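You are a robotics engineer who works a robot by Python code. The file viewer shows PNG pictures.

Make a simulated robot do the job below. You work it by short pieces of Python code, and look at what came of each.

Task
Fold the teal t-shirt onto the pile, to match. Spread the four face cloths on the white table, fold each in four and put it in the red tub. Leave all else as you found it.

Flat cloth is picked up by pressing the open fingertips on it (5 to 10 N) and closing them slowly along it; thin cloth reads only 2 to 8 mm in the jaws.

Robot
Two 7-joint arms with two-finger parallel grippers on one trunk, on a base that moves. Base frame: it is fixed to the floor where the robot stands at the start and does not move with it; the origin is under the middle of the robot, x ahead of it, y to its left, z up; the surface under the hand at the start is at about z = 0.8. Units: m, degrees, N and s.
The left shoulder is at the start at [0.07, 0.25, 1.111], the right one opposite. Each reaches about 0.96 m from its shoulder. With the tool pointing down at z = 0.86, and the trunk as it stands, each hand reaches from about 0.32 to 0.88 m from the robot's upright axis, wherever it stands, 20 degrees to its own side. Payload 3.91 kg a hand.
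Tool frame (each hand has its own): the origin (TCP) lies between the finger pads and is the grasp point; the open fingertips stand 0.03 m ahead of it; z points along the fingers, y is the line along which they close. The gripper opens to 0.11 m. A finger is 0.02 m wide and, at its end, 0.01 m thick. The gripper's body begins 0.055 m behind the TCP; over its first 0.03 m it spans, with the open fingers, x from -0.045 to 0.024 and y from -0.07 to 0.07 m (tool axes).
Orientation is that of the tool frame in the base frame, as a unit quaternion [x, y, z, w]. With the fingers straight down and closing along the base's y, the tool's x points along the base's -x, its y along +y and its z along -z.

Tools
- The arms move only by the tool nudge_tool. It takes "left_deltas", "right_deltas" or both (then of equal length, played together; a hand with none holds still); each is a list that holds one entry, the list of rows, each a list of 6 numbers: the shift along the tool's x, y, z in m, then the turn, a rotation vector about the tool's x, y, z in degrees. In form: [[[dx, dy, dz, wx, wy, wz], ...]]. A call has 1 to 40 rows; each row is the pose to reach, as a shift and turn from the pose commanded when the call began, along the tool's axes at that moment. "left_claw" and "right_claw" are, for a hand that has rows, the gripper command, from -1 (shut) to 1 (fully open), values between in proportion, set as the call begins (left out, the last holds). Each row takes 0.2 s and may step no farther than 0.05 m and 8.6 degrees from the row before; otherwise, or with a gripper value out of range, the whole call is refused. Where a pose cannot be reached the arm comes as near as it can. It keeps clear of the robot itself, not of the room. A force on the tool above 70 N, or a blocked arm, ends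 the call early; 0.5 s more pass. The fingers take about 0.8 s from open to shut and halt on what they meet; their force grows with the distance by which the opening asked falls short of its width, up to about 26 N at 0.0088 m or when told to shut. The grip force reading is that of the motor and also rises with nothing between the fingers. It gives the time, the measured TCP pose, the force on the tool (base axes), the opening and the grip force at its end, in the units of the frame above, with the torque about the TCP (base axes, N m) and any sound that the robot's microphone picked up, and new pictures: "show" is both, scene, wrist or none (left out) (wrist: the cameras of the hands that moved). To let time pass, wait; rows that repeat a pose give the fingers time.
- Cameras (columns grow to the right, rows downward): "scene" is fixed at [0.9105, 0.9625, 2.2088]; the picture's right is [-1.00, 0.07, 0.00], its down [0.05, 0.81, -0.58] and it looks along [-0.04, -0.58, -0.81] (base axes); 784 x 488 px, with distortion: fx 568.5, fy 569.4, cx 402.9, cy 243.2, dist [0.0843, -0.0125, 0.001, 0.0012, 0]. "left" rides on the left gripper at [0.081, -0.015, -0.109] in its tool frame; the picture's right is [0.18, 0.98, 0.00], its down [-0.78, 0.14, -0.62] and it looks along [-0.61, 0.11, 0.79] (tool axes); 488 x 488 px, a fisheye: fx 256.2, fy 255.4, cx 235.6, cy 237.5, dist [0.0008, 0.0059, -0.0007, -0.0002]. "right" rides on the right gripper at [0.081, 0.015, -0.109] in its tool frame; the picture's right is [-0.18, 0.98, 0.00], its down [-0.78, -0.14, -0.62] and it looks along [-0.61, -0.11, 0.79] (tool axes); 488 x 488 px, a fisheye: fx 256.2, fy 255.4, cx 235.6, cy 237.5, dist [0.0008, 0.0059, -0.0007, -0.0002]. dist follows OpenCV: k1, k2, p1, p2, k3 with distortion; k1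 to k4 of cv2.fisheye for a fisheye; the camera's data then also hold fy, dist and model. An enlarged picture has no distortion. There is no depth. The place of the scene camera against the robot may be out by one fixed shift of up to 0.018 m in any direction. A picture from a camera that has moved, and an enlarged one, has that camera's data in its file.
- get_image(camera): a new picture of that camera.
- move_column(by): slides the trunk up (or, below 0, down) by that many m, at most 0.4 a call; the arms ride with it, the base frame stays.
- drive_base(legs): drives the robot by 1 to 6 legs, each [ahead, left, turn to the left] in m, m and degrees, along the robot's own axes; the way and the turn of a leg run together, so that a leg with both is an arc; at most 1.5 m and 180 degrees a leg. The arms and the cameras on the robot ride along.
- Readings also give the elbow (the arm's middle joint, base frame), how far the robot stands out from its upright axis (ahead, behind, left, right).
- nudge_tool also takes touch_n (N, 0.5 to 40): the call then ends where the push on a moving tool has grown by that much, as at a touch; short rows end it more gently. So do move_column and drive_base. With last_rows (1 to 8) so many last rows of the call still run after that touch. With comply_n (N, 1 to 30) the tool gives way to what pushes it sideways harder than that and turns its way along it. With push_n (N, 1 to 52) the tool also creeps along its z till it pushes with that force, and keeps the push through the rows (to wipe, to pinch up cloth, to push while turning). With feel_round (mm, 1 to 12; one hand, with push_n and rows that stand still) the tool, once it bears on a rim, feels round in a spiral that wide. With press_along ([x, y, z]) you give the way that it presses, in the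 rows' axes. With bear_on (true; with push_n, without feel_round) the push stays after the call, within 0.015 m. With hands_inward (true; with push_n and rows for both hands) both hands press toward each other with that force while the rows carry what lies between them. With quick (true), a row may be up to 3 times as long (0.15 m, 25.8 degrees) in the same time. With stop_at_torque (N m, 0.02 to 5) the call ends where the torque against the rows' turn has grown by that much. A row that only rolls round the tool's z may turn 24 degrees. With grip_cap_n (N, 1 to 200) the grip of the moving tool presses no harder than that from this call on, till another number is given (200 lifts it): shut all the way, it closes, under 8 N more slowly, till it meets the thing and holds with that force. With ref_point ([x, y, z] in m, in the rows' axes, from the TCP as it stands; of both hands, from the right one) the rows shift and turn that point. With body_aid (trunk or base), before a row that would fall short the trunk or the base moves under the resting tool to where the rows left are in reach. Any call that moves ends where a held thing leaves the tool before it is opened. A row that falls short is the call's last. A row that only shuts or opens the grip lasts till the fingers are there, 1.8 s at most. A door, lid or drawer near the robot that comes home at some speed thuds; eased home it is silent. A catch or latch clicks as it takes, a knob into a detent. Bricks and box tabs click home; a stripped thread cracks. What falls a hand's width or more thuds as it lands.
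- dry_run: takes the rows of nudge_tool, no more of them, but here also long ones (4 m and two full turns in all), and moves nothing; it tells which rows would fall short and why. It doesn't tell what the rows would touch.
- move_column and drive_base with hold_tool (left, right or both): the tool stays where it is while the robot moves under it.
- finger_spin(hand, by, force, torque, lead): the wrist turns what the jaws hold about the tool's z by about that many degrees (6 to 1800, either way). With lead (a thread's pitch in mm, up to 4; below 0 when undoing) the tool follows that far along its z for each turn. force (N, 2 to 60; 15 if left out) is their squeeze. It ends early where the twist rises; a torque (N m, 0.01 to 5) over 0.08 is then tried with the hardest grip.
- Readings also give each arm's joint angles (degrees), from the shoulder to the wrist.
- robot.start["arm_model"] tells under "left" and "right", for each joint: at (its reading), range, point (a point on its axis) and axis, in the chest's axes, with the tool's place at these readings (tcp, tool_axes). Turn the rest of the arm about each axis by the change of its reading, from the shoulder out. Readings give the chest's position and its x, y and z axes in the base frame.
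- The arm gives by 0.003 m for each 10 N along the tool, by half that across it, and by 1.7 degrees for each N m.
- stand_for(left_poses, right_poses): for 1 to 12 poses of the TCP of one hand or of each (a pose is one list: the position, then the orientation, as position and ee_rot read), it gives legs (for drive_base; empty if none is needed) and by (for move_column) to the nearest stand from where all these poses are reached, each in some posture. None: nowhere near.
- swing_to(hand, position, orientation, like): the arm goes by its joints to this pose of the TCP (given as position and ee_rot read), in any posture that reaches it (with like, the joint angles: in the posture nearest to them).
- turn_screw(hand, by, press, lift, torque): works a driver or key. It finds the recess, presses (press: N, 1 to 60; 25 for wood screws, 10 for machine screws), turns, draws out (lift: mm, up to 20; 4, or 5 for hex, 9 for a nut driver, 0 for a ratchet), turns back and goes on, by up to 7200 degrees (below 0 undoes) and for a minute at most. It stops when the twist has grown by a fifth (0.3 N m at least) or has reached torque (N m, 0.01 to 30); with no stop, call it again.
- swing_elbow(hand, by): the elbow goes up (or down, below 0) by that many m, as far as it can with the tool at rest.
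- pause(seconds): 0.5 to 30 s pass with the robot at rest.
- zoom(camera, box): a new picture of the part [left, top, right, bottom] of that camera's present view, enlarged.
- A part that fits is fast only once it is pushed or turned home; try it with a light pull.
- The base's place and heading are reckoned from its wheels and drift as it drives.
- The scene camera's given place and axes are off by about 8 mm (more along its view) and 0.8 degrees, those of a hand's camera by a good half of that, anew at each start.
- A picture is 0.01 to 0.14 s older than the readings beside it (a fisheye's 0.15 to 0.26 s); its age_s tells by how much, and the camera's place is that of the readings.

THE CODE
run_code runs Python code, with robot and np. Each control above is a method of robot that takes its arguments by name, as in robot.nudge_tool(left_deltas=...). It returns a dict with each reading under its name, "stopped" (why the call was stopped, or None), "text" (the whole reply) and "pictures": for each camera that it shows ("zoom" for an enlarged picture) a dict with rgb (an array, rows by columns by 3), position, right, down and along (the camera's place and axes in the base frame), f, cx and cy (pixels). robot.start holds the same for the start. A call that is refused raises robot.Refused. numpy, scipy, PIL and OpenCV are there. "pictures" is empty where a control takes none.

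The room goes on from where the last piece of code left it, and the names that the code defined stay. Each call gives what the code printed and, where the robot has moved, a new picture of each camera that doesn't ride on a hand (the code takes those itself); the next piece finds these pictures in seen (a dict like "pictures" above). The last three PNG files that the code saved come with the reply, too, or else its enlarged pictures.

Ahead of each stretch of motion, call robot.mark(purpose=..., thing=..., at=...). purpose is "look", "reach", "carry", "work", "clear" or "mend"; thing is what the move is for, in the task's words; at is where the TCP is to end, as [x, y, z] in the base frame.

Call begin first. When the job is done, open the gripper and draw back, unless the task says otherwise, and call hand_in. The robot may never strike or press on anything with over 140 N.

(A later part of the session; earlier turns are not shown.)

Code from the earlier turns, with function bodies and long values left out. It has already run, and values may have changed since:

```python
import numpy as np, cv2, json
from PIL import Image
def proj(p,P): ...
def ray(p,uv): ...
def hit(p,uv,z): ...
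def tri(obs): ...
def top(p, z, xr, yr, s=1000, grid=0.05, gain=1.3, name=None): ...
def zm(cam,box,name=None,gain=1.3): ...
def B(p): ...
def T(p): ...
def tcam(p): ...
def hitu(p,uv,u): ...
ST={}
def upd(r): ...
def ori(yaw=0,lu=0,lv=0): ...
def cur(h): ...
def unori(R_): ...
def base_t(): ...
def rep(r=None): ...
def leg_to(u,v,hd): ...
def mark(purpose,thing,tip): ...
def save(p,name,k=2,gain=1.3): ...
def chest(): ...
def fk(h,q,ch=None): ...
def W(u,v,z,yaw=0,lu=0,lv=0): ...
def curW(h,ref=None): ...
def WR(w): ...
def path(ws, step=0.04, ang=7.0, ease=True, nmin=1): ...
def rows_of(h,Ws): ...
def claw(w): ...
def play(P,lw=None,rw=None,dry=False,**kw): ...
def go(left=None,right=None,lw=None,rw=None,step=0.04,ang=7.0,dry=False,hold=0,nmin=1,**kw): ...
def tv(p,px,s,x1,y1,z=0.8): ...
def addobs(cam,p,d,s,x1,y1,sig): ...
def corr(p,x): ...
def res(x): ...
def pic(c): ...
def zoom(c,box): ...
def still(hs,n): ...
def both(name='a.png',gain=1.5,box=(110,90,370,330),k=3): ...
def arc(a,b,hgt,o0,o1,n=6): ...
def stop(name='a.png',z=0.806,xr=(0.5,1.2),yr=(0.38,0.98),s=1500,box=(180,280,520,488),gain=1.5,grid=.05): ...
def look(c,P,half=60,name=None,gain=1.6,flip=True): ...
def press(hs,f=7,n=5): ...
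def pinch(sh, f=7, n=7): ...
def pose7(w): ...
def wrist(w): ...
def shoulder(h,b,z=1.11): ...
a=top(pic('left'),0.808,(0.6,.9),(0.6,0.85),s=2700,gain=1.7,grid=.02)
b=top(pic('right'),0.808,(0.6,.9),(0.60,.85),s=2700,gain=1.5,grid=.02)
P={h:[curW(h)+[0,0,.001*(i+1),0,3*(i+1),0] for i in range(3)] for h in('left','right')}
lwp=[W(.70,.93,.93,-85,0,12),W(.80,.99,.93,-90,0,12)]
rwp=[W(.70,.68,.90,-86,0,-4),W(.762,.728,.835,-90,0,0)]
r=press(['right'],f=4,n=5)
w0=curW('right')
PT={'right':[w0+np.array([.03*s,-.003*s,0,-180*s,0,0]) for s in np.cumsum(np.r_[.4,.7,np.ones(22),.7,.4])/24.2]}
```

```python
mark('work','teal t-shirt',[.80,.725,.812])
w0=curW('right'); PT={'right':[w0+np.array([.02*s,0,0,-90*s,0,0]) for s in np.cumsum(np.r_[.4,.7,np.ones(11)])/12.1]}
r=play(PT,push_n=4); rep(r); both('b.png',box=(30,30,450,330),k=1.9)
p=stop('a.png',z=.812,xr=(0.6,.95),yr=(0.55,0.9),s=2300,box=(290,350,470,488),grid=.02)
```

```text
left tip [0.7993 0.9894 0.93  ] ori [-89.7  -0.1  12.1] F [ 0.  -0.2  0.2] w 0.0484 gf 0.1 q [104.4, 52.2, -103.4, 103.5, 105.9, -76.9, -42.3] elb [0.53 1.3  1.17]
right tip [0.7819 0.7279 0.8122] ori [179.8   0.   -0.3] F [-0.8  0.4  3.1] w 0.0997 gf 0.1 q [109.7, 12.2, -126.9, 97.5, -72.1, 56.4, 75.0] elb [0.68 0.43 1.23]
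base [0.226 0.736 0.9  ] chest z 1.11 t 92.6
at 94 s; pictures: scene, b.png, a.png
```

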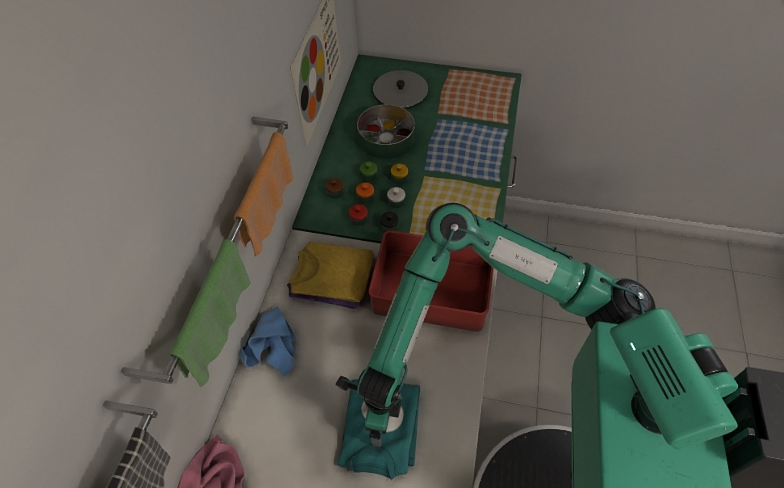

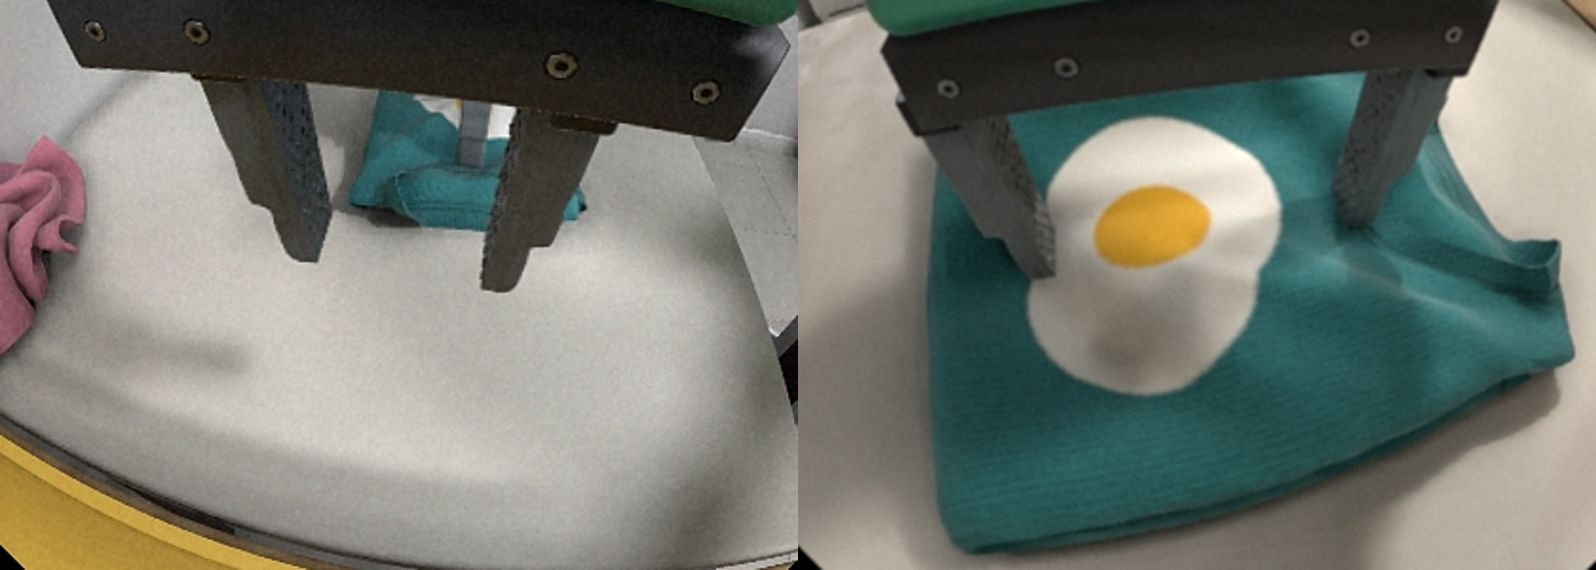

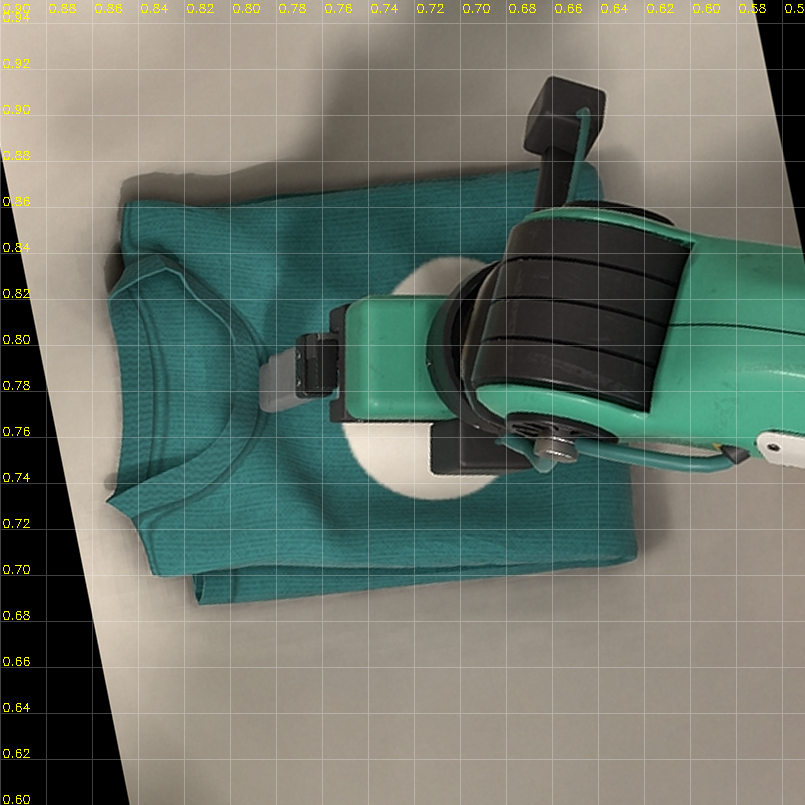

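```python
w0=curW('right',-180); w0[2]=.8135
PT={'right':[w0+np.array([.025*s,0,0,-91*s,0,0]) for s in np.cumsum(np.r_[.4,.7,np.ones(11),.6,.3])/13.0]}
print(play(PT,dry=True)['text'])
r=play(PT); rep(r); both('b.png',box=(30,30,450,330),k=1.9)
p=stop('a.png',z=.812,xr=(0.62,.97),yr=(0.55,0.9),s=2300,box=(290,350,470,488),grid=.02)
```

```text
every row is in reach
left tip [0.7993 0.9894 0.9301] ori [-89.7  -0.1  12.1] F [ 0.1 -0.3  0.4] w 0.0484 gf 0.1 q [104.4, 52.2, -103.4, 103.5, 105.9, -76.9, -42.3] elb [0.54 1.3  1.17]
right tip [0.807  0.7281 0.8128] ori [89.  -0.5  0.3] F [-0.4  0.4  2.8] w 0.0994 gf 0.0 q [111.0, 9.7, -130.1, 92.9, -67.5, 55.0, 161.1] elb [0.68 0.45 1.24]
base [0.226 0.736 0.9  ] chest z 1.1101 t 97.7
at 100 s; pictures: scene, b.png, a.png
```

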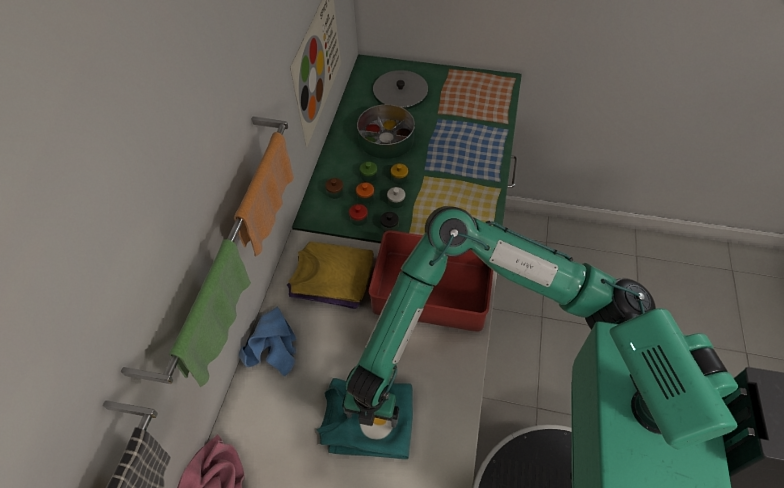

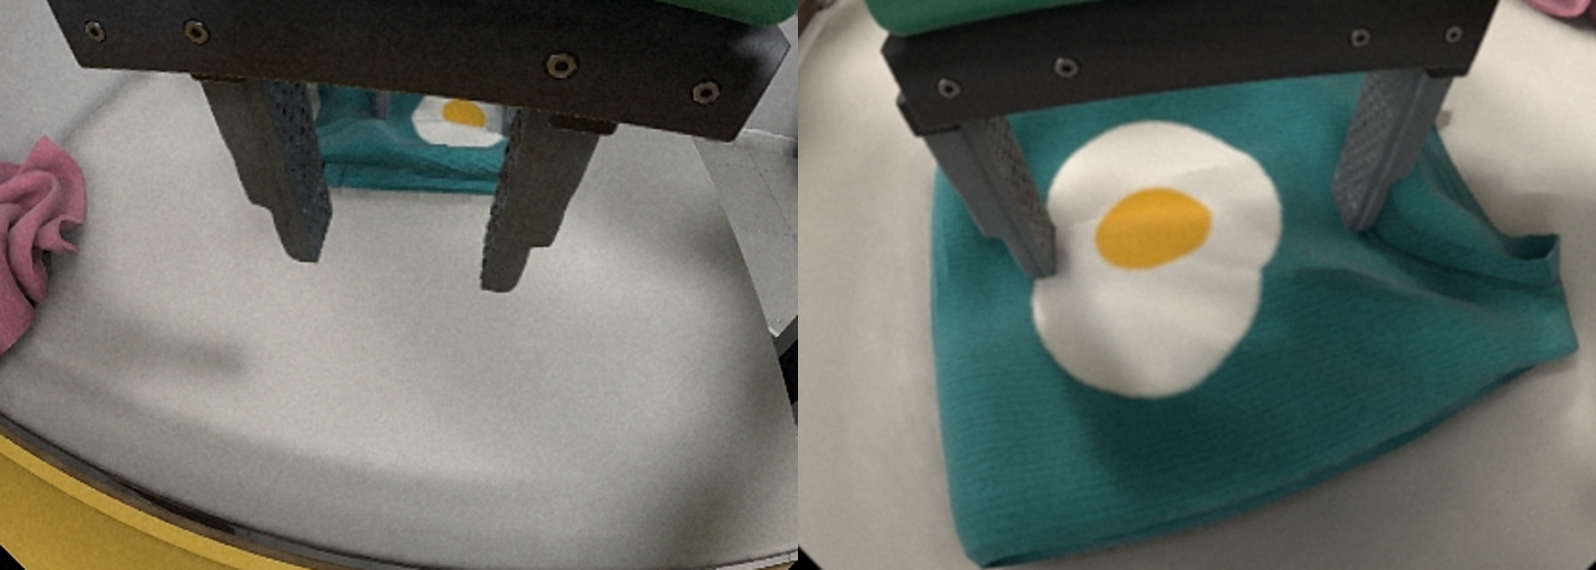

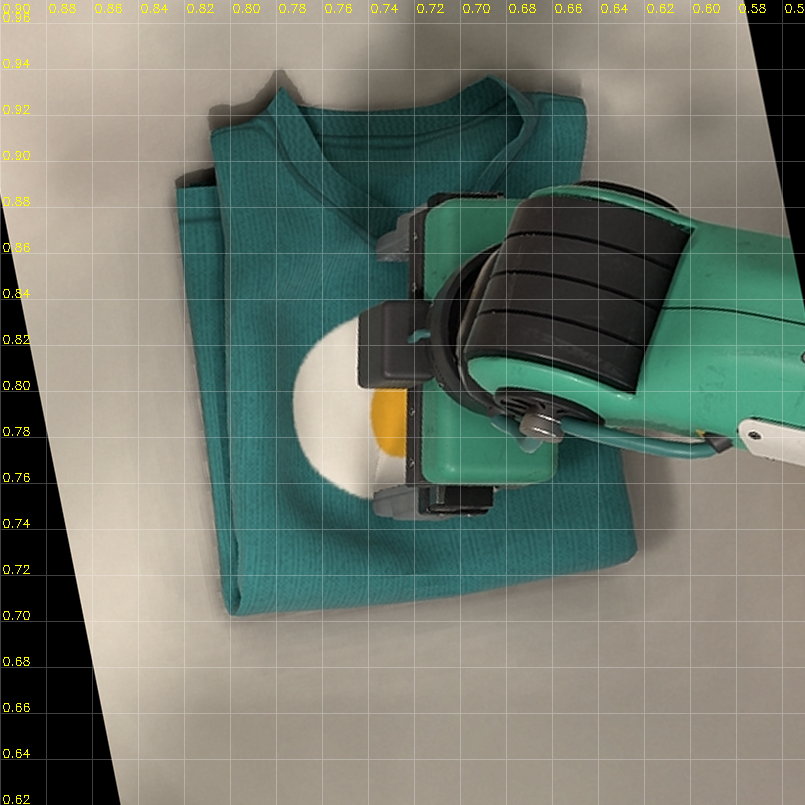

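```python
w0=curW('right',-270)
r=play({'right':[w0+np.array([0,0,0,a,0,0]) for a in(3,6,8)]+[w0+np.array([0,0,z,8,0,0]) for z in (.008,.025)]})
mark('reach','teal t-shirt',[.873,.665,.812])
r=go(left=[W(.83,.89,.91,-86,0,12),W(.853,.803,.865,-83,0,12)],right=[W(.84,.70,.875,-263,0,-6),W(.872,.655,.868,-263,0,-12)],rw=.048)
rep(r); both('b.png',box=(30,30,450,330),k=1.9)
a=top(pic('left'),0.808,(0.68,.96),(0.6,0.87),s=2700,gain=1.7,grid=.02);b=top(pic('right'),0.808,(0.68,.96),(0.60,.87),s=2700,gain=1.5,grid=.02)
Image.fromarray(np.hstack([a,b])).save('a.png')
```

```text
left tip [0.8523 0.8028 0.8643] ori [-83.4  -0.   11.9] F [ 0.1 -0.1  0.3] w 0.0484 gf 0.1 q [97.6, 25.9, -104.9, 89.3, 103.1, -68.2, -24.7] elb [0.65 1.15 1.15]
right tip [0.8728 0.6552 0.8676] ori [ 97.1   0.  -12. ] F [0.3 0.2 0.1] w 0.0476 gf 0.0 q [109.6, 25.5, -123.3, 88.3, -62.3, 57.5, 134.1] elb [0.65 0.34 1.22]
base [0.226 0.736 0.9  ] chest z 1.1101 t 107.7
at 108 s; pictures: scene, b.png, a.png
```

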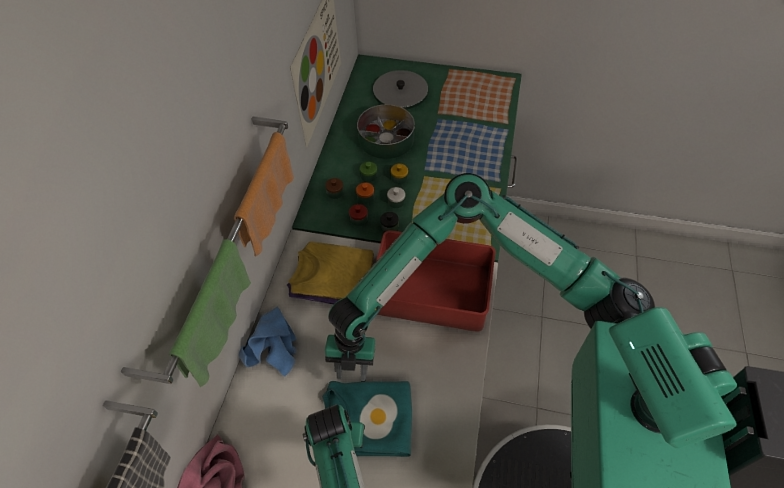

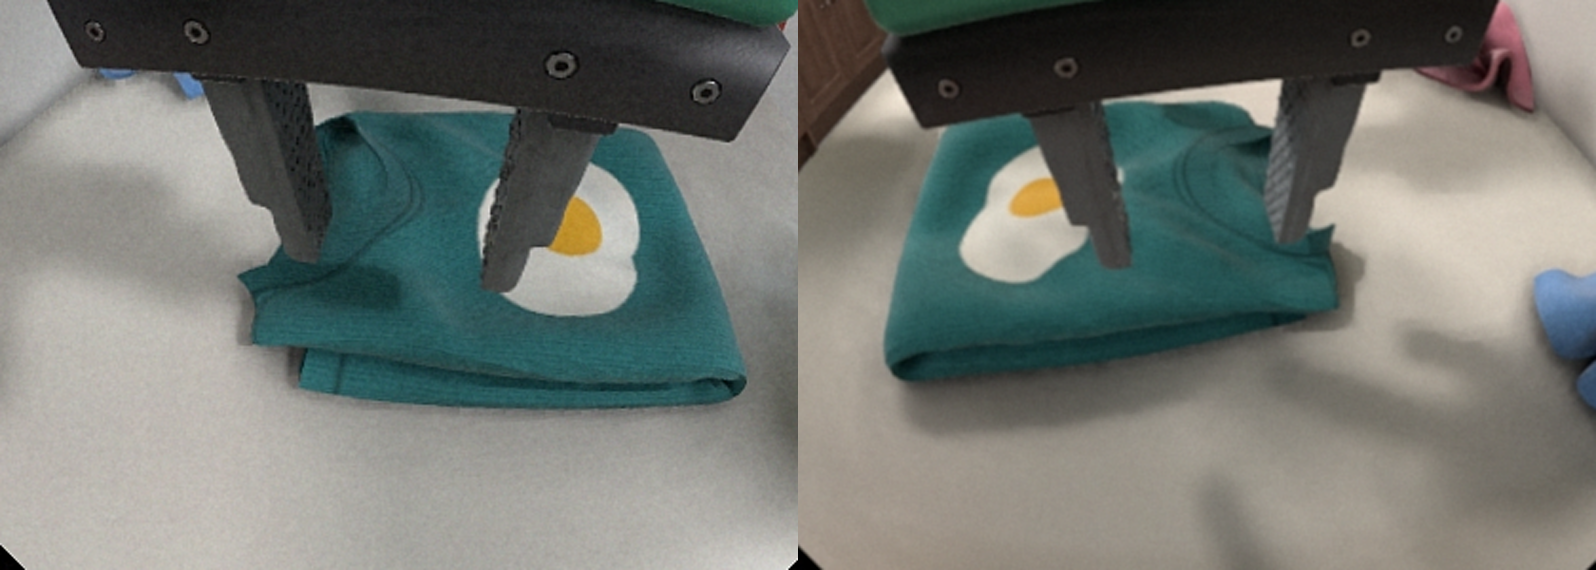

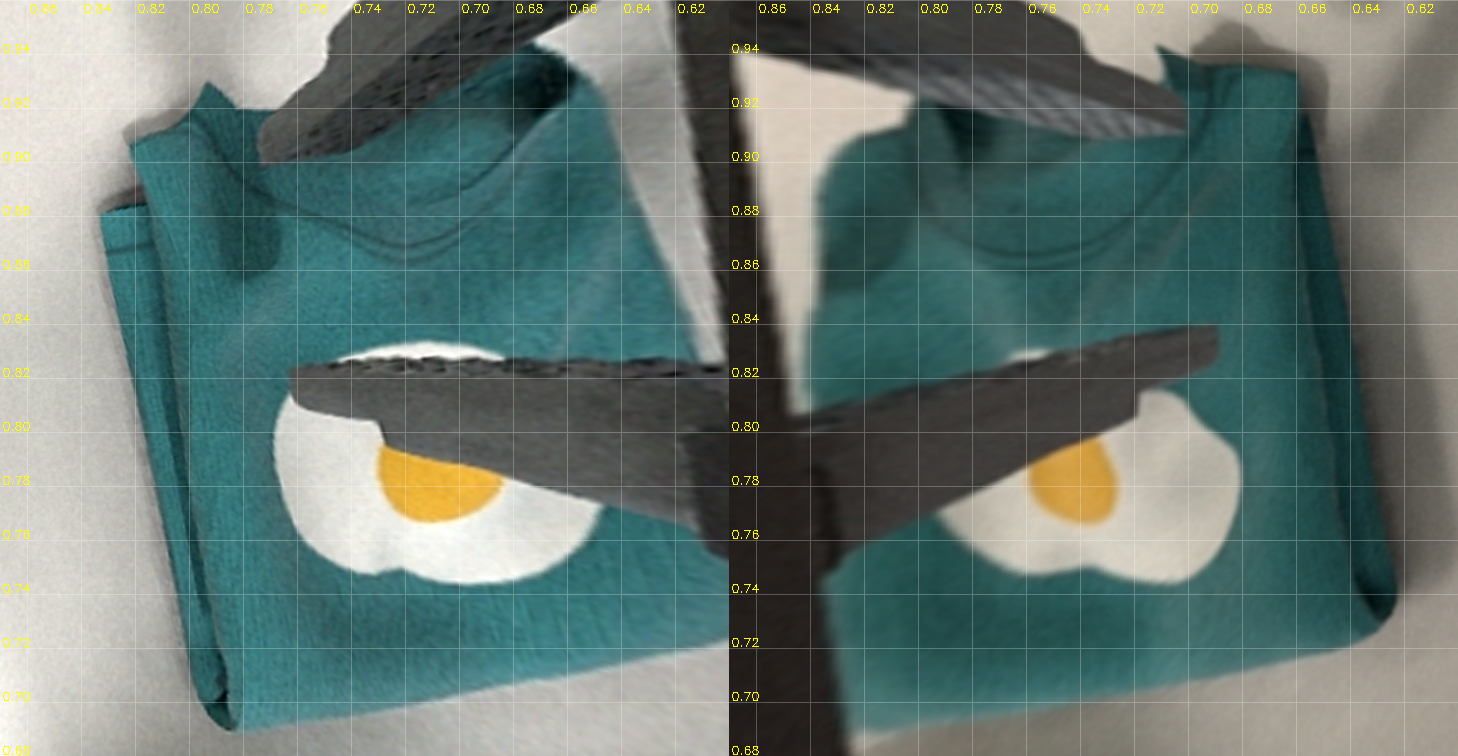

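```python
r=go(left=[W(.853,.7985,.816,-79,-2.3,11.8)],right=[W(.876,.668,.819,-259,2.3,-11.8)],step=.025)
r=press(['left','right'],f=7); rep(r); both('a.png')
mark('work','teal t-shirt',[.876,.67,.81])
r=pinch({'left':[0,0],'right':[0,0]},n=8); rep(r); both('b.png')
```

```text
left tip [0.8529 0.7971 0.808 ] ori [-79.1  -2.   12. ] F [-0.5  0.4  5.7] w 0.0482 gf 0.1 q [92.9, 24.9, -106.9, 89.0, 97.0, -62.8, -18.6] elb [0.66 1.15 1.12]
right tip [0.8747 0.6701 0.8103] ori [101.    2.3 -11.6] F [-0.1 -0.7  5.6] w 0.0476 gf 0.1 q [103.1, 22.2, -123.3, 83.6, -63.2, 56.1, 129.2] elb [0.67 0.36 1.19]
base [0.226 0.736 0.9  ] chest z 1.1104 t 111.9
left tip [0.853  0.7952 0.8076] ori [-78.8  -2.4  11.9] F [-1.5  0.   8.5] w 0.0076 gf 24.7 q [92.7, 24.8, -106.7, 89.1, 96.5, -62.8, -17.9] elb [0.66 1.15 1.12]
right tip [0.8754 0.6716 0.8111] ori [100.9   2.2 -12.1] F [1.4 0.1 6.9] w 0.0084 gf 26.3 q [102.9, 22.3, -123.0, 83.5, -63.0, 55.9, 129.0] elb [0.67 0.36 1.18]
base [0.226 0.736 0.9  ] chest z 1.1103 t 119.0
at 120 s; pictures: scene, a.png, b.png
```

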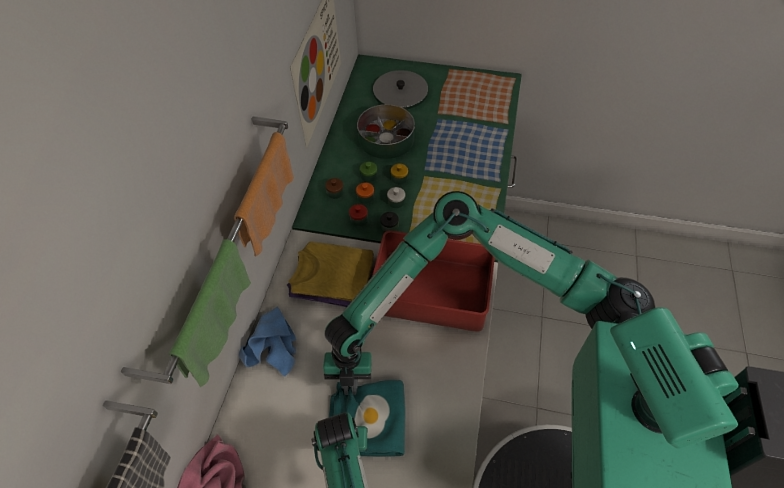

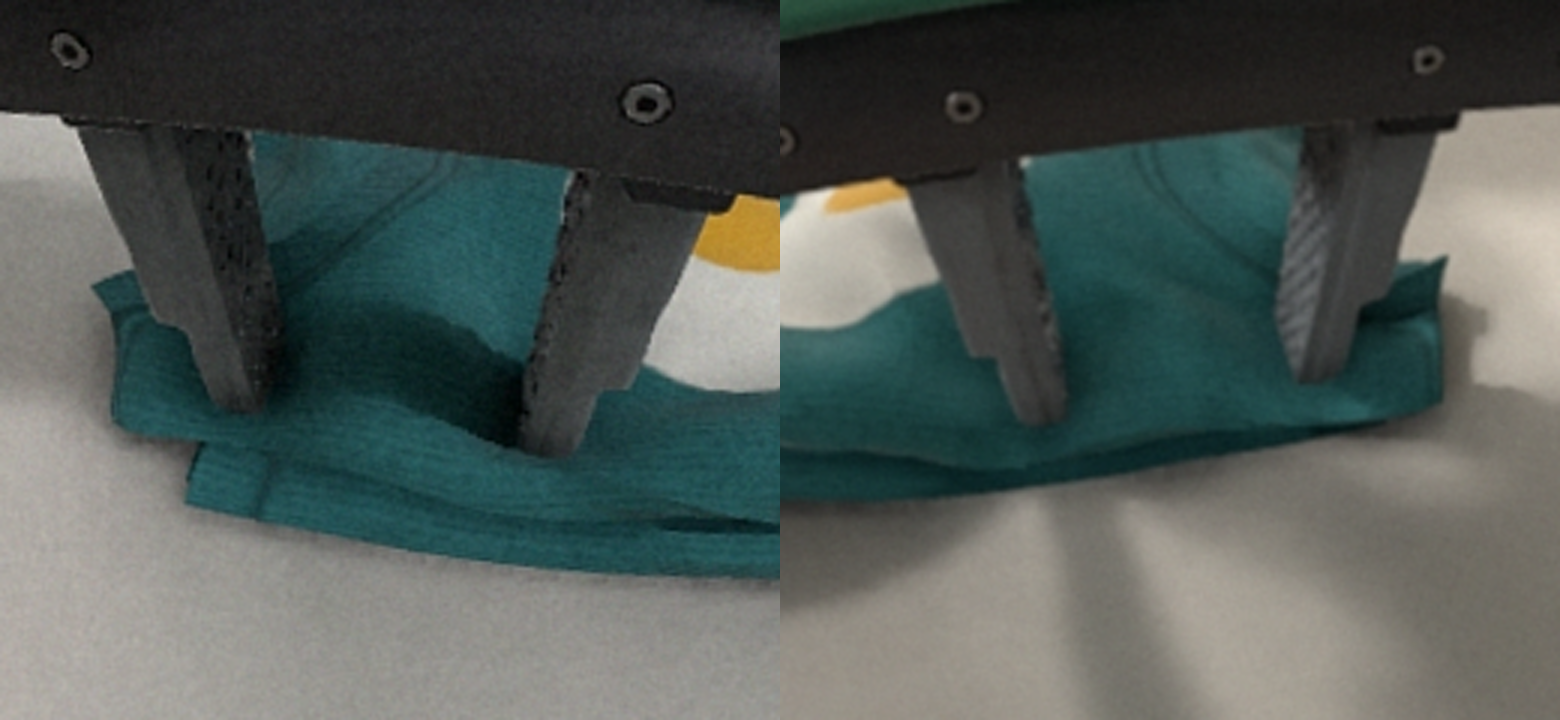

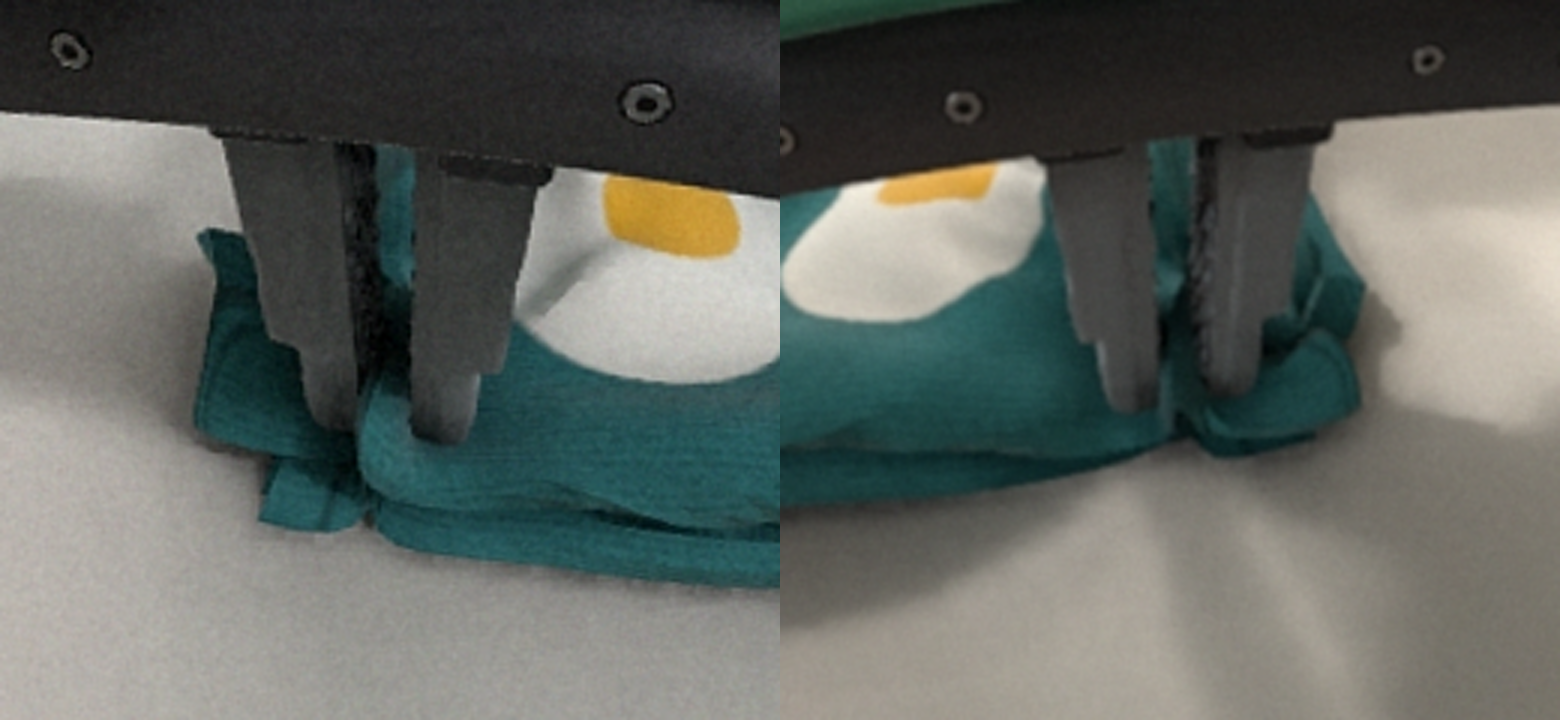

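```python
def pair(c,yaw,half,lu=0,out=12,dz=.0035):
    a=np.radians(yaw); n=np.array([-np.sin(a),np.cos(a)]); t=np.array([np.cos(a),np.sin(a)])
    ll=lu*t+out*n; lr=lu*t-out*n
    return W(c[0]+half*n[0],c[1]+half*n[1],c[2],yaw-90,*ll), W(c[0]-half*n[0],c[1]-half*n[1],c[2]+dz,yaw-270,*lr)
def gopair(lst,**kw):
    return go(left=[p[0] for p in lst],right=[p[1] for p in lst],**kw)
HF=np.linalg.norm((cur('left')[0]-cur('right')[0])[:2])/2; print(HF)
mark('carry','teal t-shirt',[1.05,.346,.85])
r=gopair([pair([.86,.732,.845],10,HF),pair([.845,.725,.89],7,HF)],step=.025); rep(r); both('b.png',box=(30,30,450,330),k=1.9)
```

```text
0.06279583046291652
left tip [0.8384 0.7877 0.8867] ori [-83.   -1.4  11.8] F [ 0.  -0.1  0.1] w 0.0073 gf 23.5 q [98.8, 25.7, -102.9, 92.7, 101.4, -69.4, -19.9] elb [0.65 1.15 1.16]
right tip [0.852  0.6623 0.8892] ori [ 97.3   1.6 -11.6] F [-0.1  0.1 -0.3] w 0.0081 gf 26.0 q [111.6, 26.0, -122.0, 91.3, -61.3, 59.9, 136.3] elb [0.65 0.34 1.24]
base [0.226 0.736 0.9  ] chest z 1.1105 t 121.5
at 123 s; pictures: scene, b.png
```

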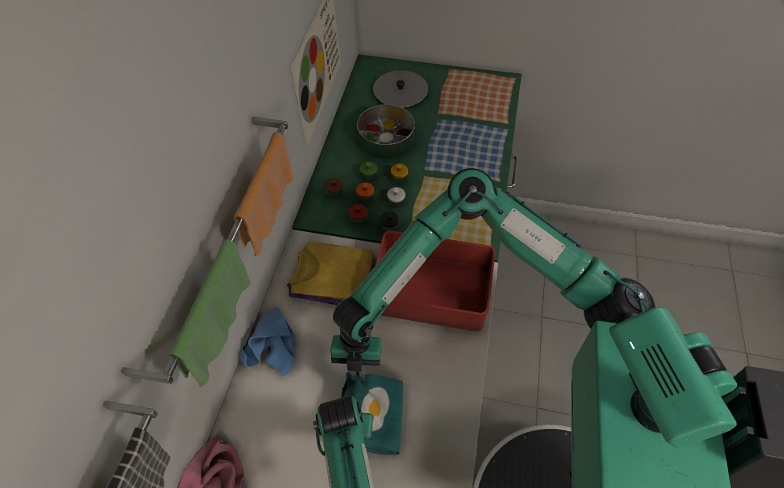

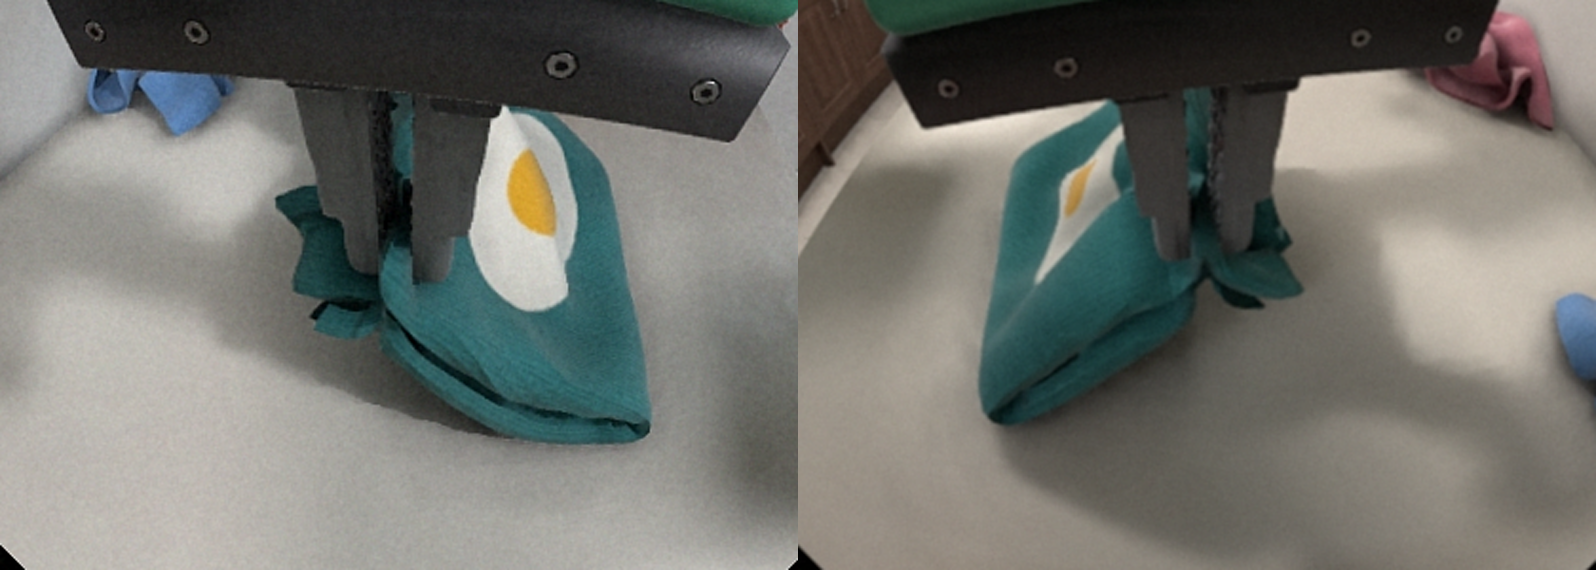

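```python
r=gopair([pair([.85,.715,.98],5,HF),pair([.87,.69,1.075],3,HF)],step=.035)
r=upd(robot.drive_base(legs=[leg_to(0.27,0.39,-2)])); rep(r); both('b.png',box=(10,0,470,330),k=1.7)
Lp=pic('left');Rp=pic('right')
a=top(Lp,0.828,(0.84,1.2),(0.2,0.5),s=2400,gain=1.7,grid=.02);b=top(Rp,0.828,(0.84,1.2),(0.2,.5),s=2400,gain=1.5,grid=.02)
Image.fromarray(np.hstack([a,b])).save('a.png')
```

```text
left tip [0.9169 0.3804 1.074 ] ori [-89.3  -0.2  11.8] F [-0.1 -0.4  0.1] w 0.0073 gf 23.0 q [110.1, 17.9, -93.7, 77.3, 113.4, -86.2, -28.4] elb [0.71 0.74 1.24]
right tip [0.9185 0.2543 1.0786] ori [ 90.6   0.5 -12. ] F [ 0.2  0.  -0.5] w 0.0081 gf 25.7 q [123.7, 28.6, -115.1, 82.1, -51.5, 79.1, 133.6] elb [ 0.64 -0.04  1.3 ]
base [ 0.272  0.394 -1.3  ] chest z 1.1112 t 128.3
at 129 s; pictures: scene, b.png, a.png
```

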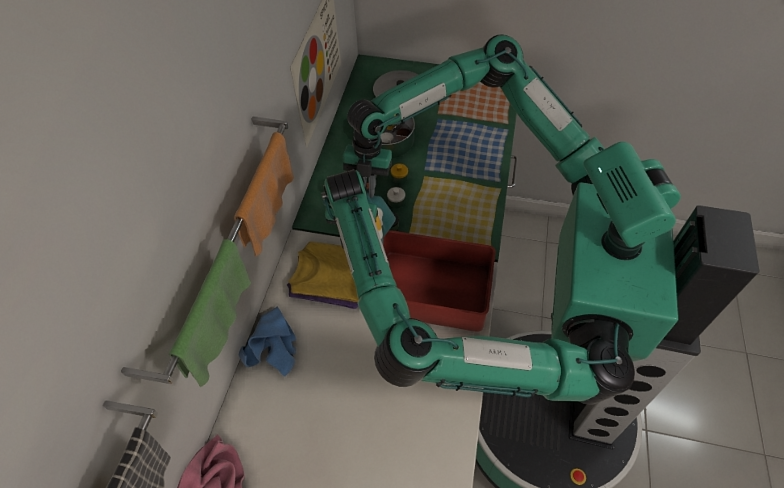

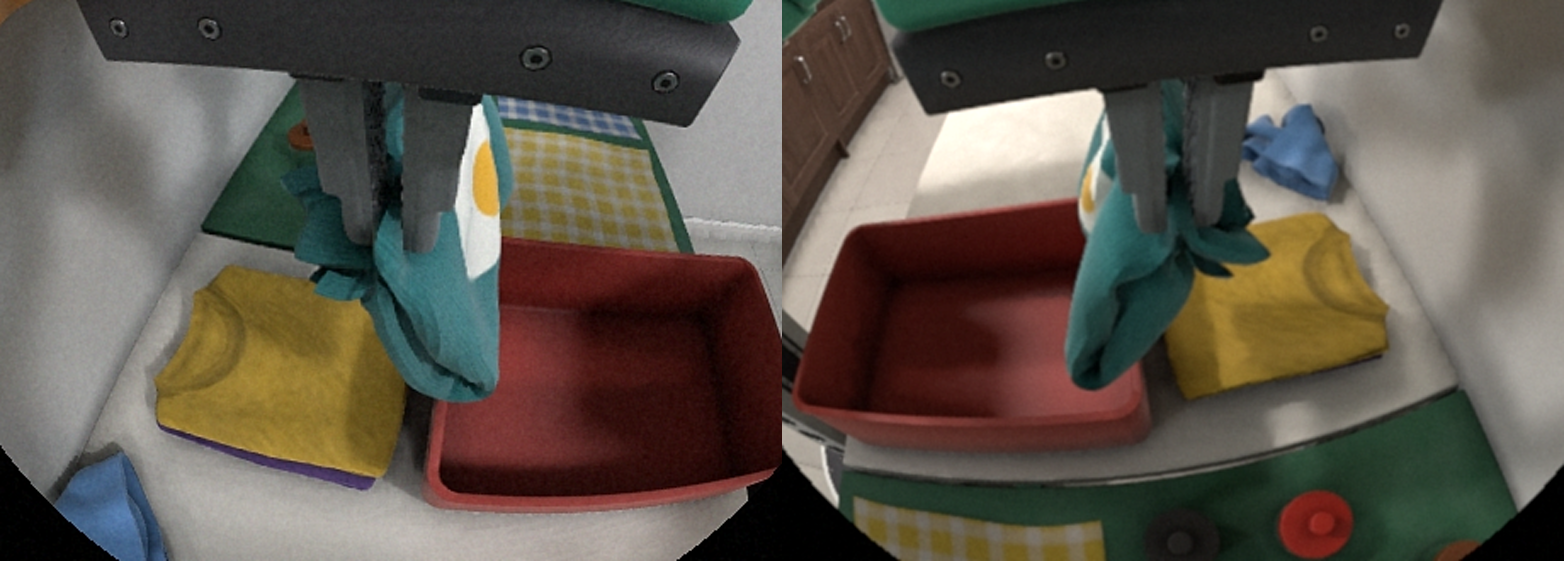

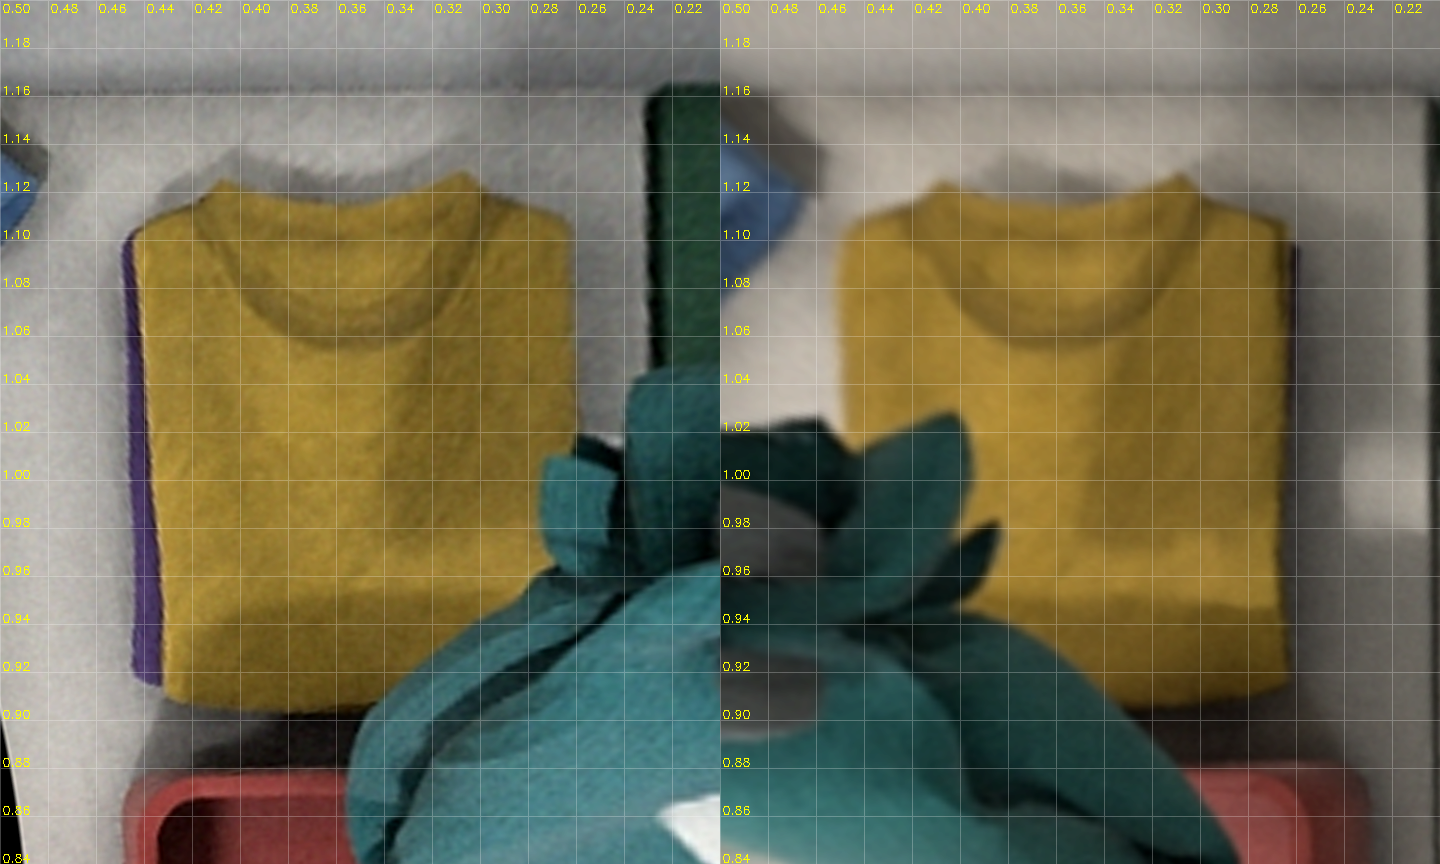

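```python
lst=[pair([.955,.345,1.05],1,HF,-4),pair([.968,.353,.99],1,HF,-6),pair([.968,.353,.955],1,HF,-6)]
r=gopair(lst+[pair([1.02,.353,.895],1,HF,-10),pair([1.041,.353,.84],1,HF,-4),pair([1.062,.353,.835],1,HF,-2)],dry=True)
r=gopair(lst,step=.03); rep(r); both('b.png',box=(10,0,470,330),k=1.7)
Lp=pic('left');Rp=pic('right')
a=top(Lp,0.828,(0.84,1.2),(0.2,0.5),s=2400,gain=1.7,grid=.02);b=top(Rp,0.828,(0.84,1.2),(0.2,.5),s=2400,gain=1.5,grid=.02)
Image.fromarray(np.hstack([a,b])).save('a.png')
```

```text
9 rows: every row is in reach
left tip [0.9672 0.4159 0.9557] ori [-89.2  -6.   11.8] F [-0.   0.1  0.4] w 0.0073 gf 23.5 q [101.2, 21.7, -98.4, 79.2, 102.1, -74.5, -31.8] elb [0.72 0.76 1.18]
right tip [0.9695 0.2908 0.9584] ori [ 91.   -5.9 -12.3] F [0.1 0.  0.3] w 0.0078 gf 25.6 q [113.7, 23.7, -118.5, 80.6, -60.8, 63.4, 135.0] elb [ 0.68 -0.01  1.25]
base [ 0.272  0.394 -1.3  ] chest z 1.1112 t 131.7
at 134 s; pictures: scene, b.png, a.png
```

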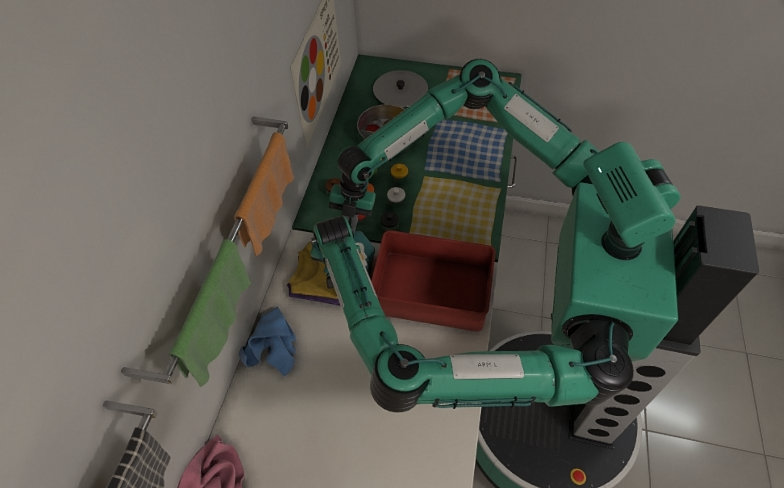

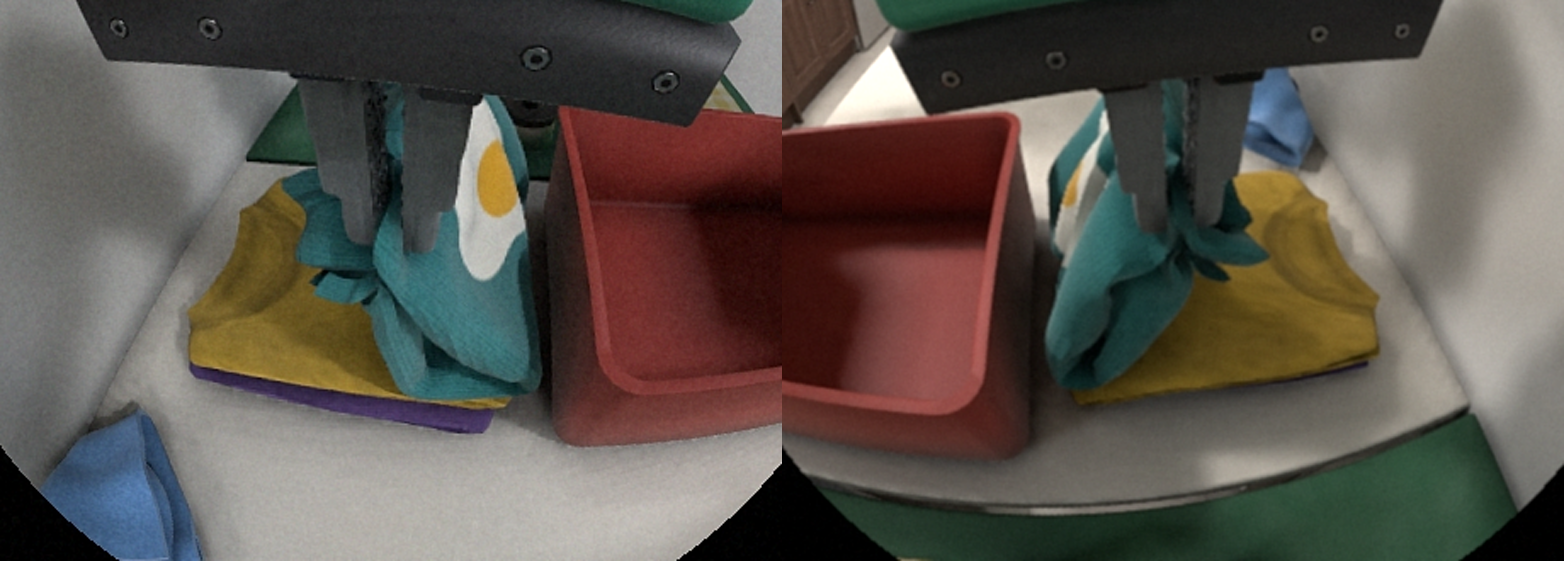

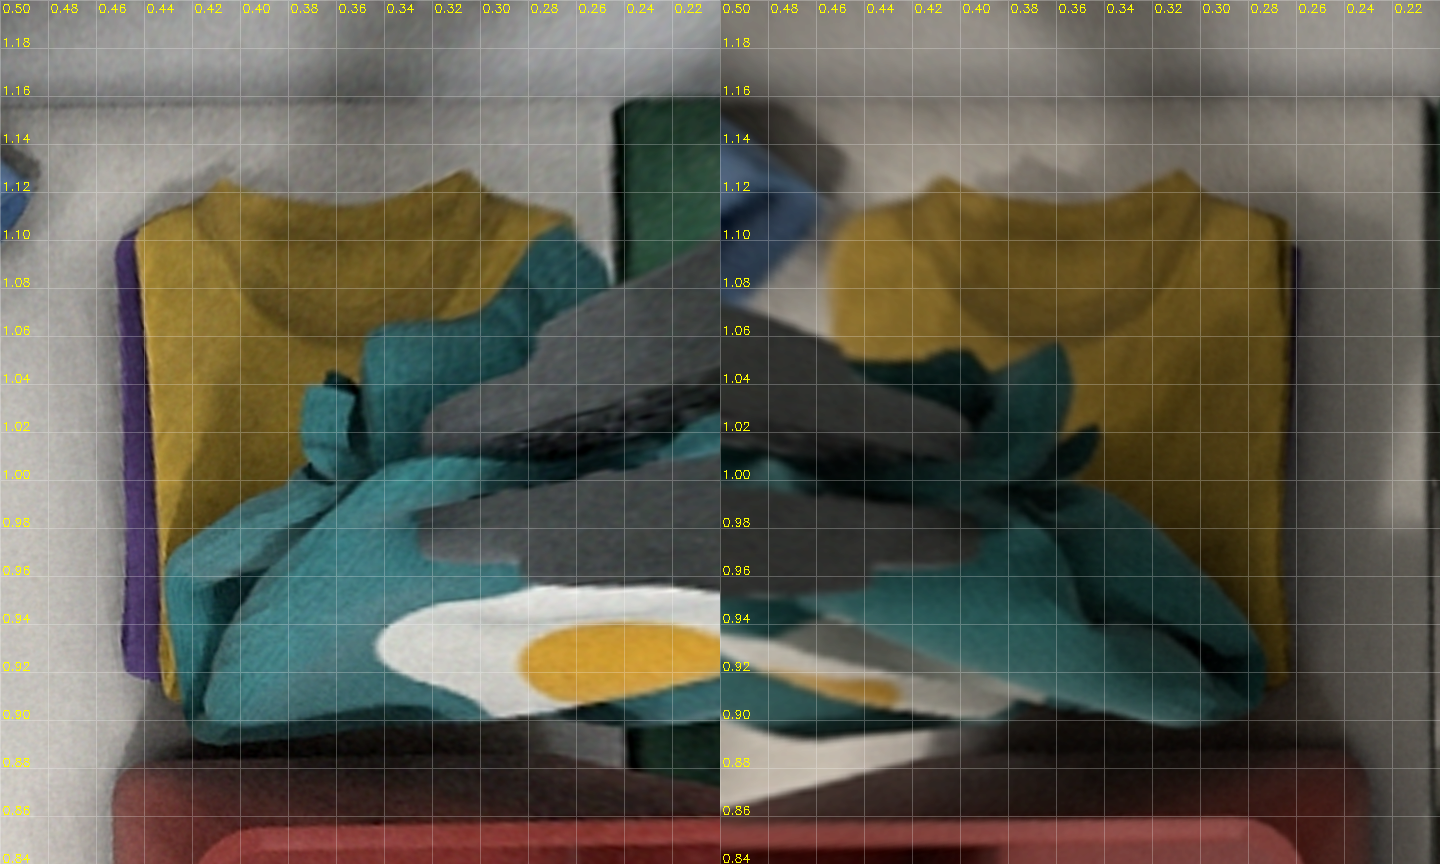

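```python
r=gopair([pair([1.012,.354,.922],1,HF,-10),pair([1.039,.354,.878],1,HF,-8),pair([1.045,.354,.842],1,HF,-3)],step=.02); rep(r); both('b.png',box=(10,0,470,330),k=1.7)
Lp=pic('left');Rp=pic('right')
a=top(Lp,0.832,(0.84,1.2),(0.2,0.5),s=2400,gain=1.7,grid=.02);b=top(Rp,0.832,(0.84,1.2),(0.2,.5),s=2400,gain=1.5,grid=.02)
Image.fromarray(np.hstack([a,b])).save('a.png')
```

```text
left tip [1.043  0.4175 0.85  ] ori [-88.8  -3.8  12.6] F [-2.1  0.9 15.4] w 0.0073 gf 22.9 q [90.5, 12.6, -99.7, 55.1, 102.7, -71.1, -47.2] elb [0.75 0.7  1.11]
right tip [1.0455 0.2921 0.8546] ori [ 91.1  -3.3 -12.3] F [-1.1 -0.2 15.7] w 0.0078 gf 25.6 q [98.6, 14.3, -117.2, 55.6, -59.5, 64.9, 121.3] elb [0.73 0.05 1.16]
base [ 0.272  0.394 -1.3  ] chest z 1.1115 t 140.4
at 140 s; pictures: scene, b.png, a.png
```

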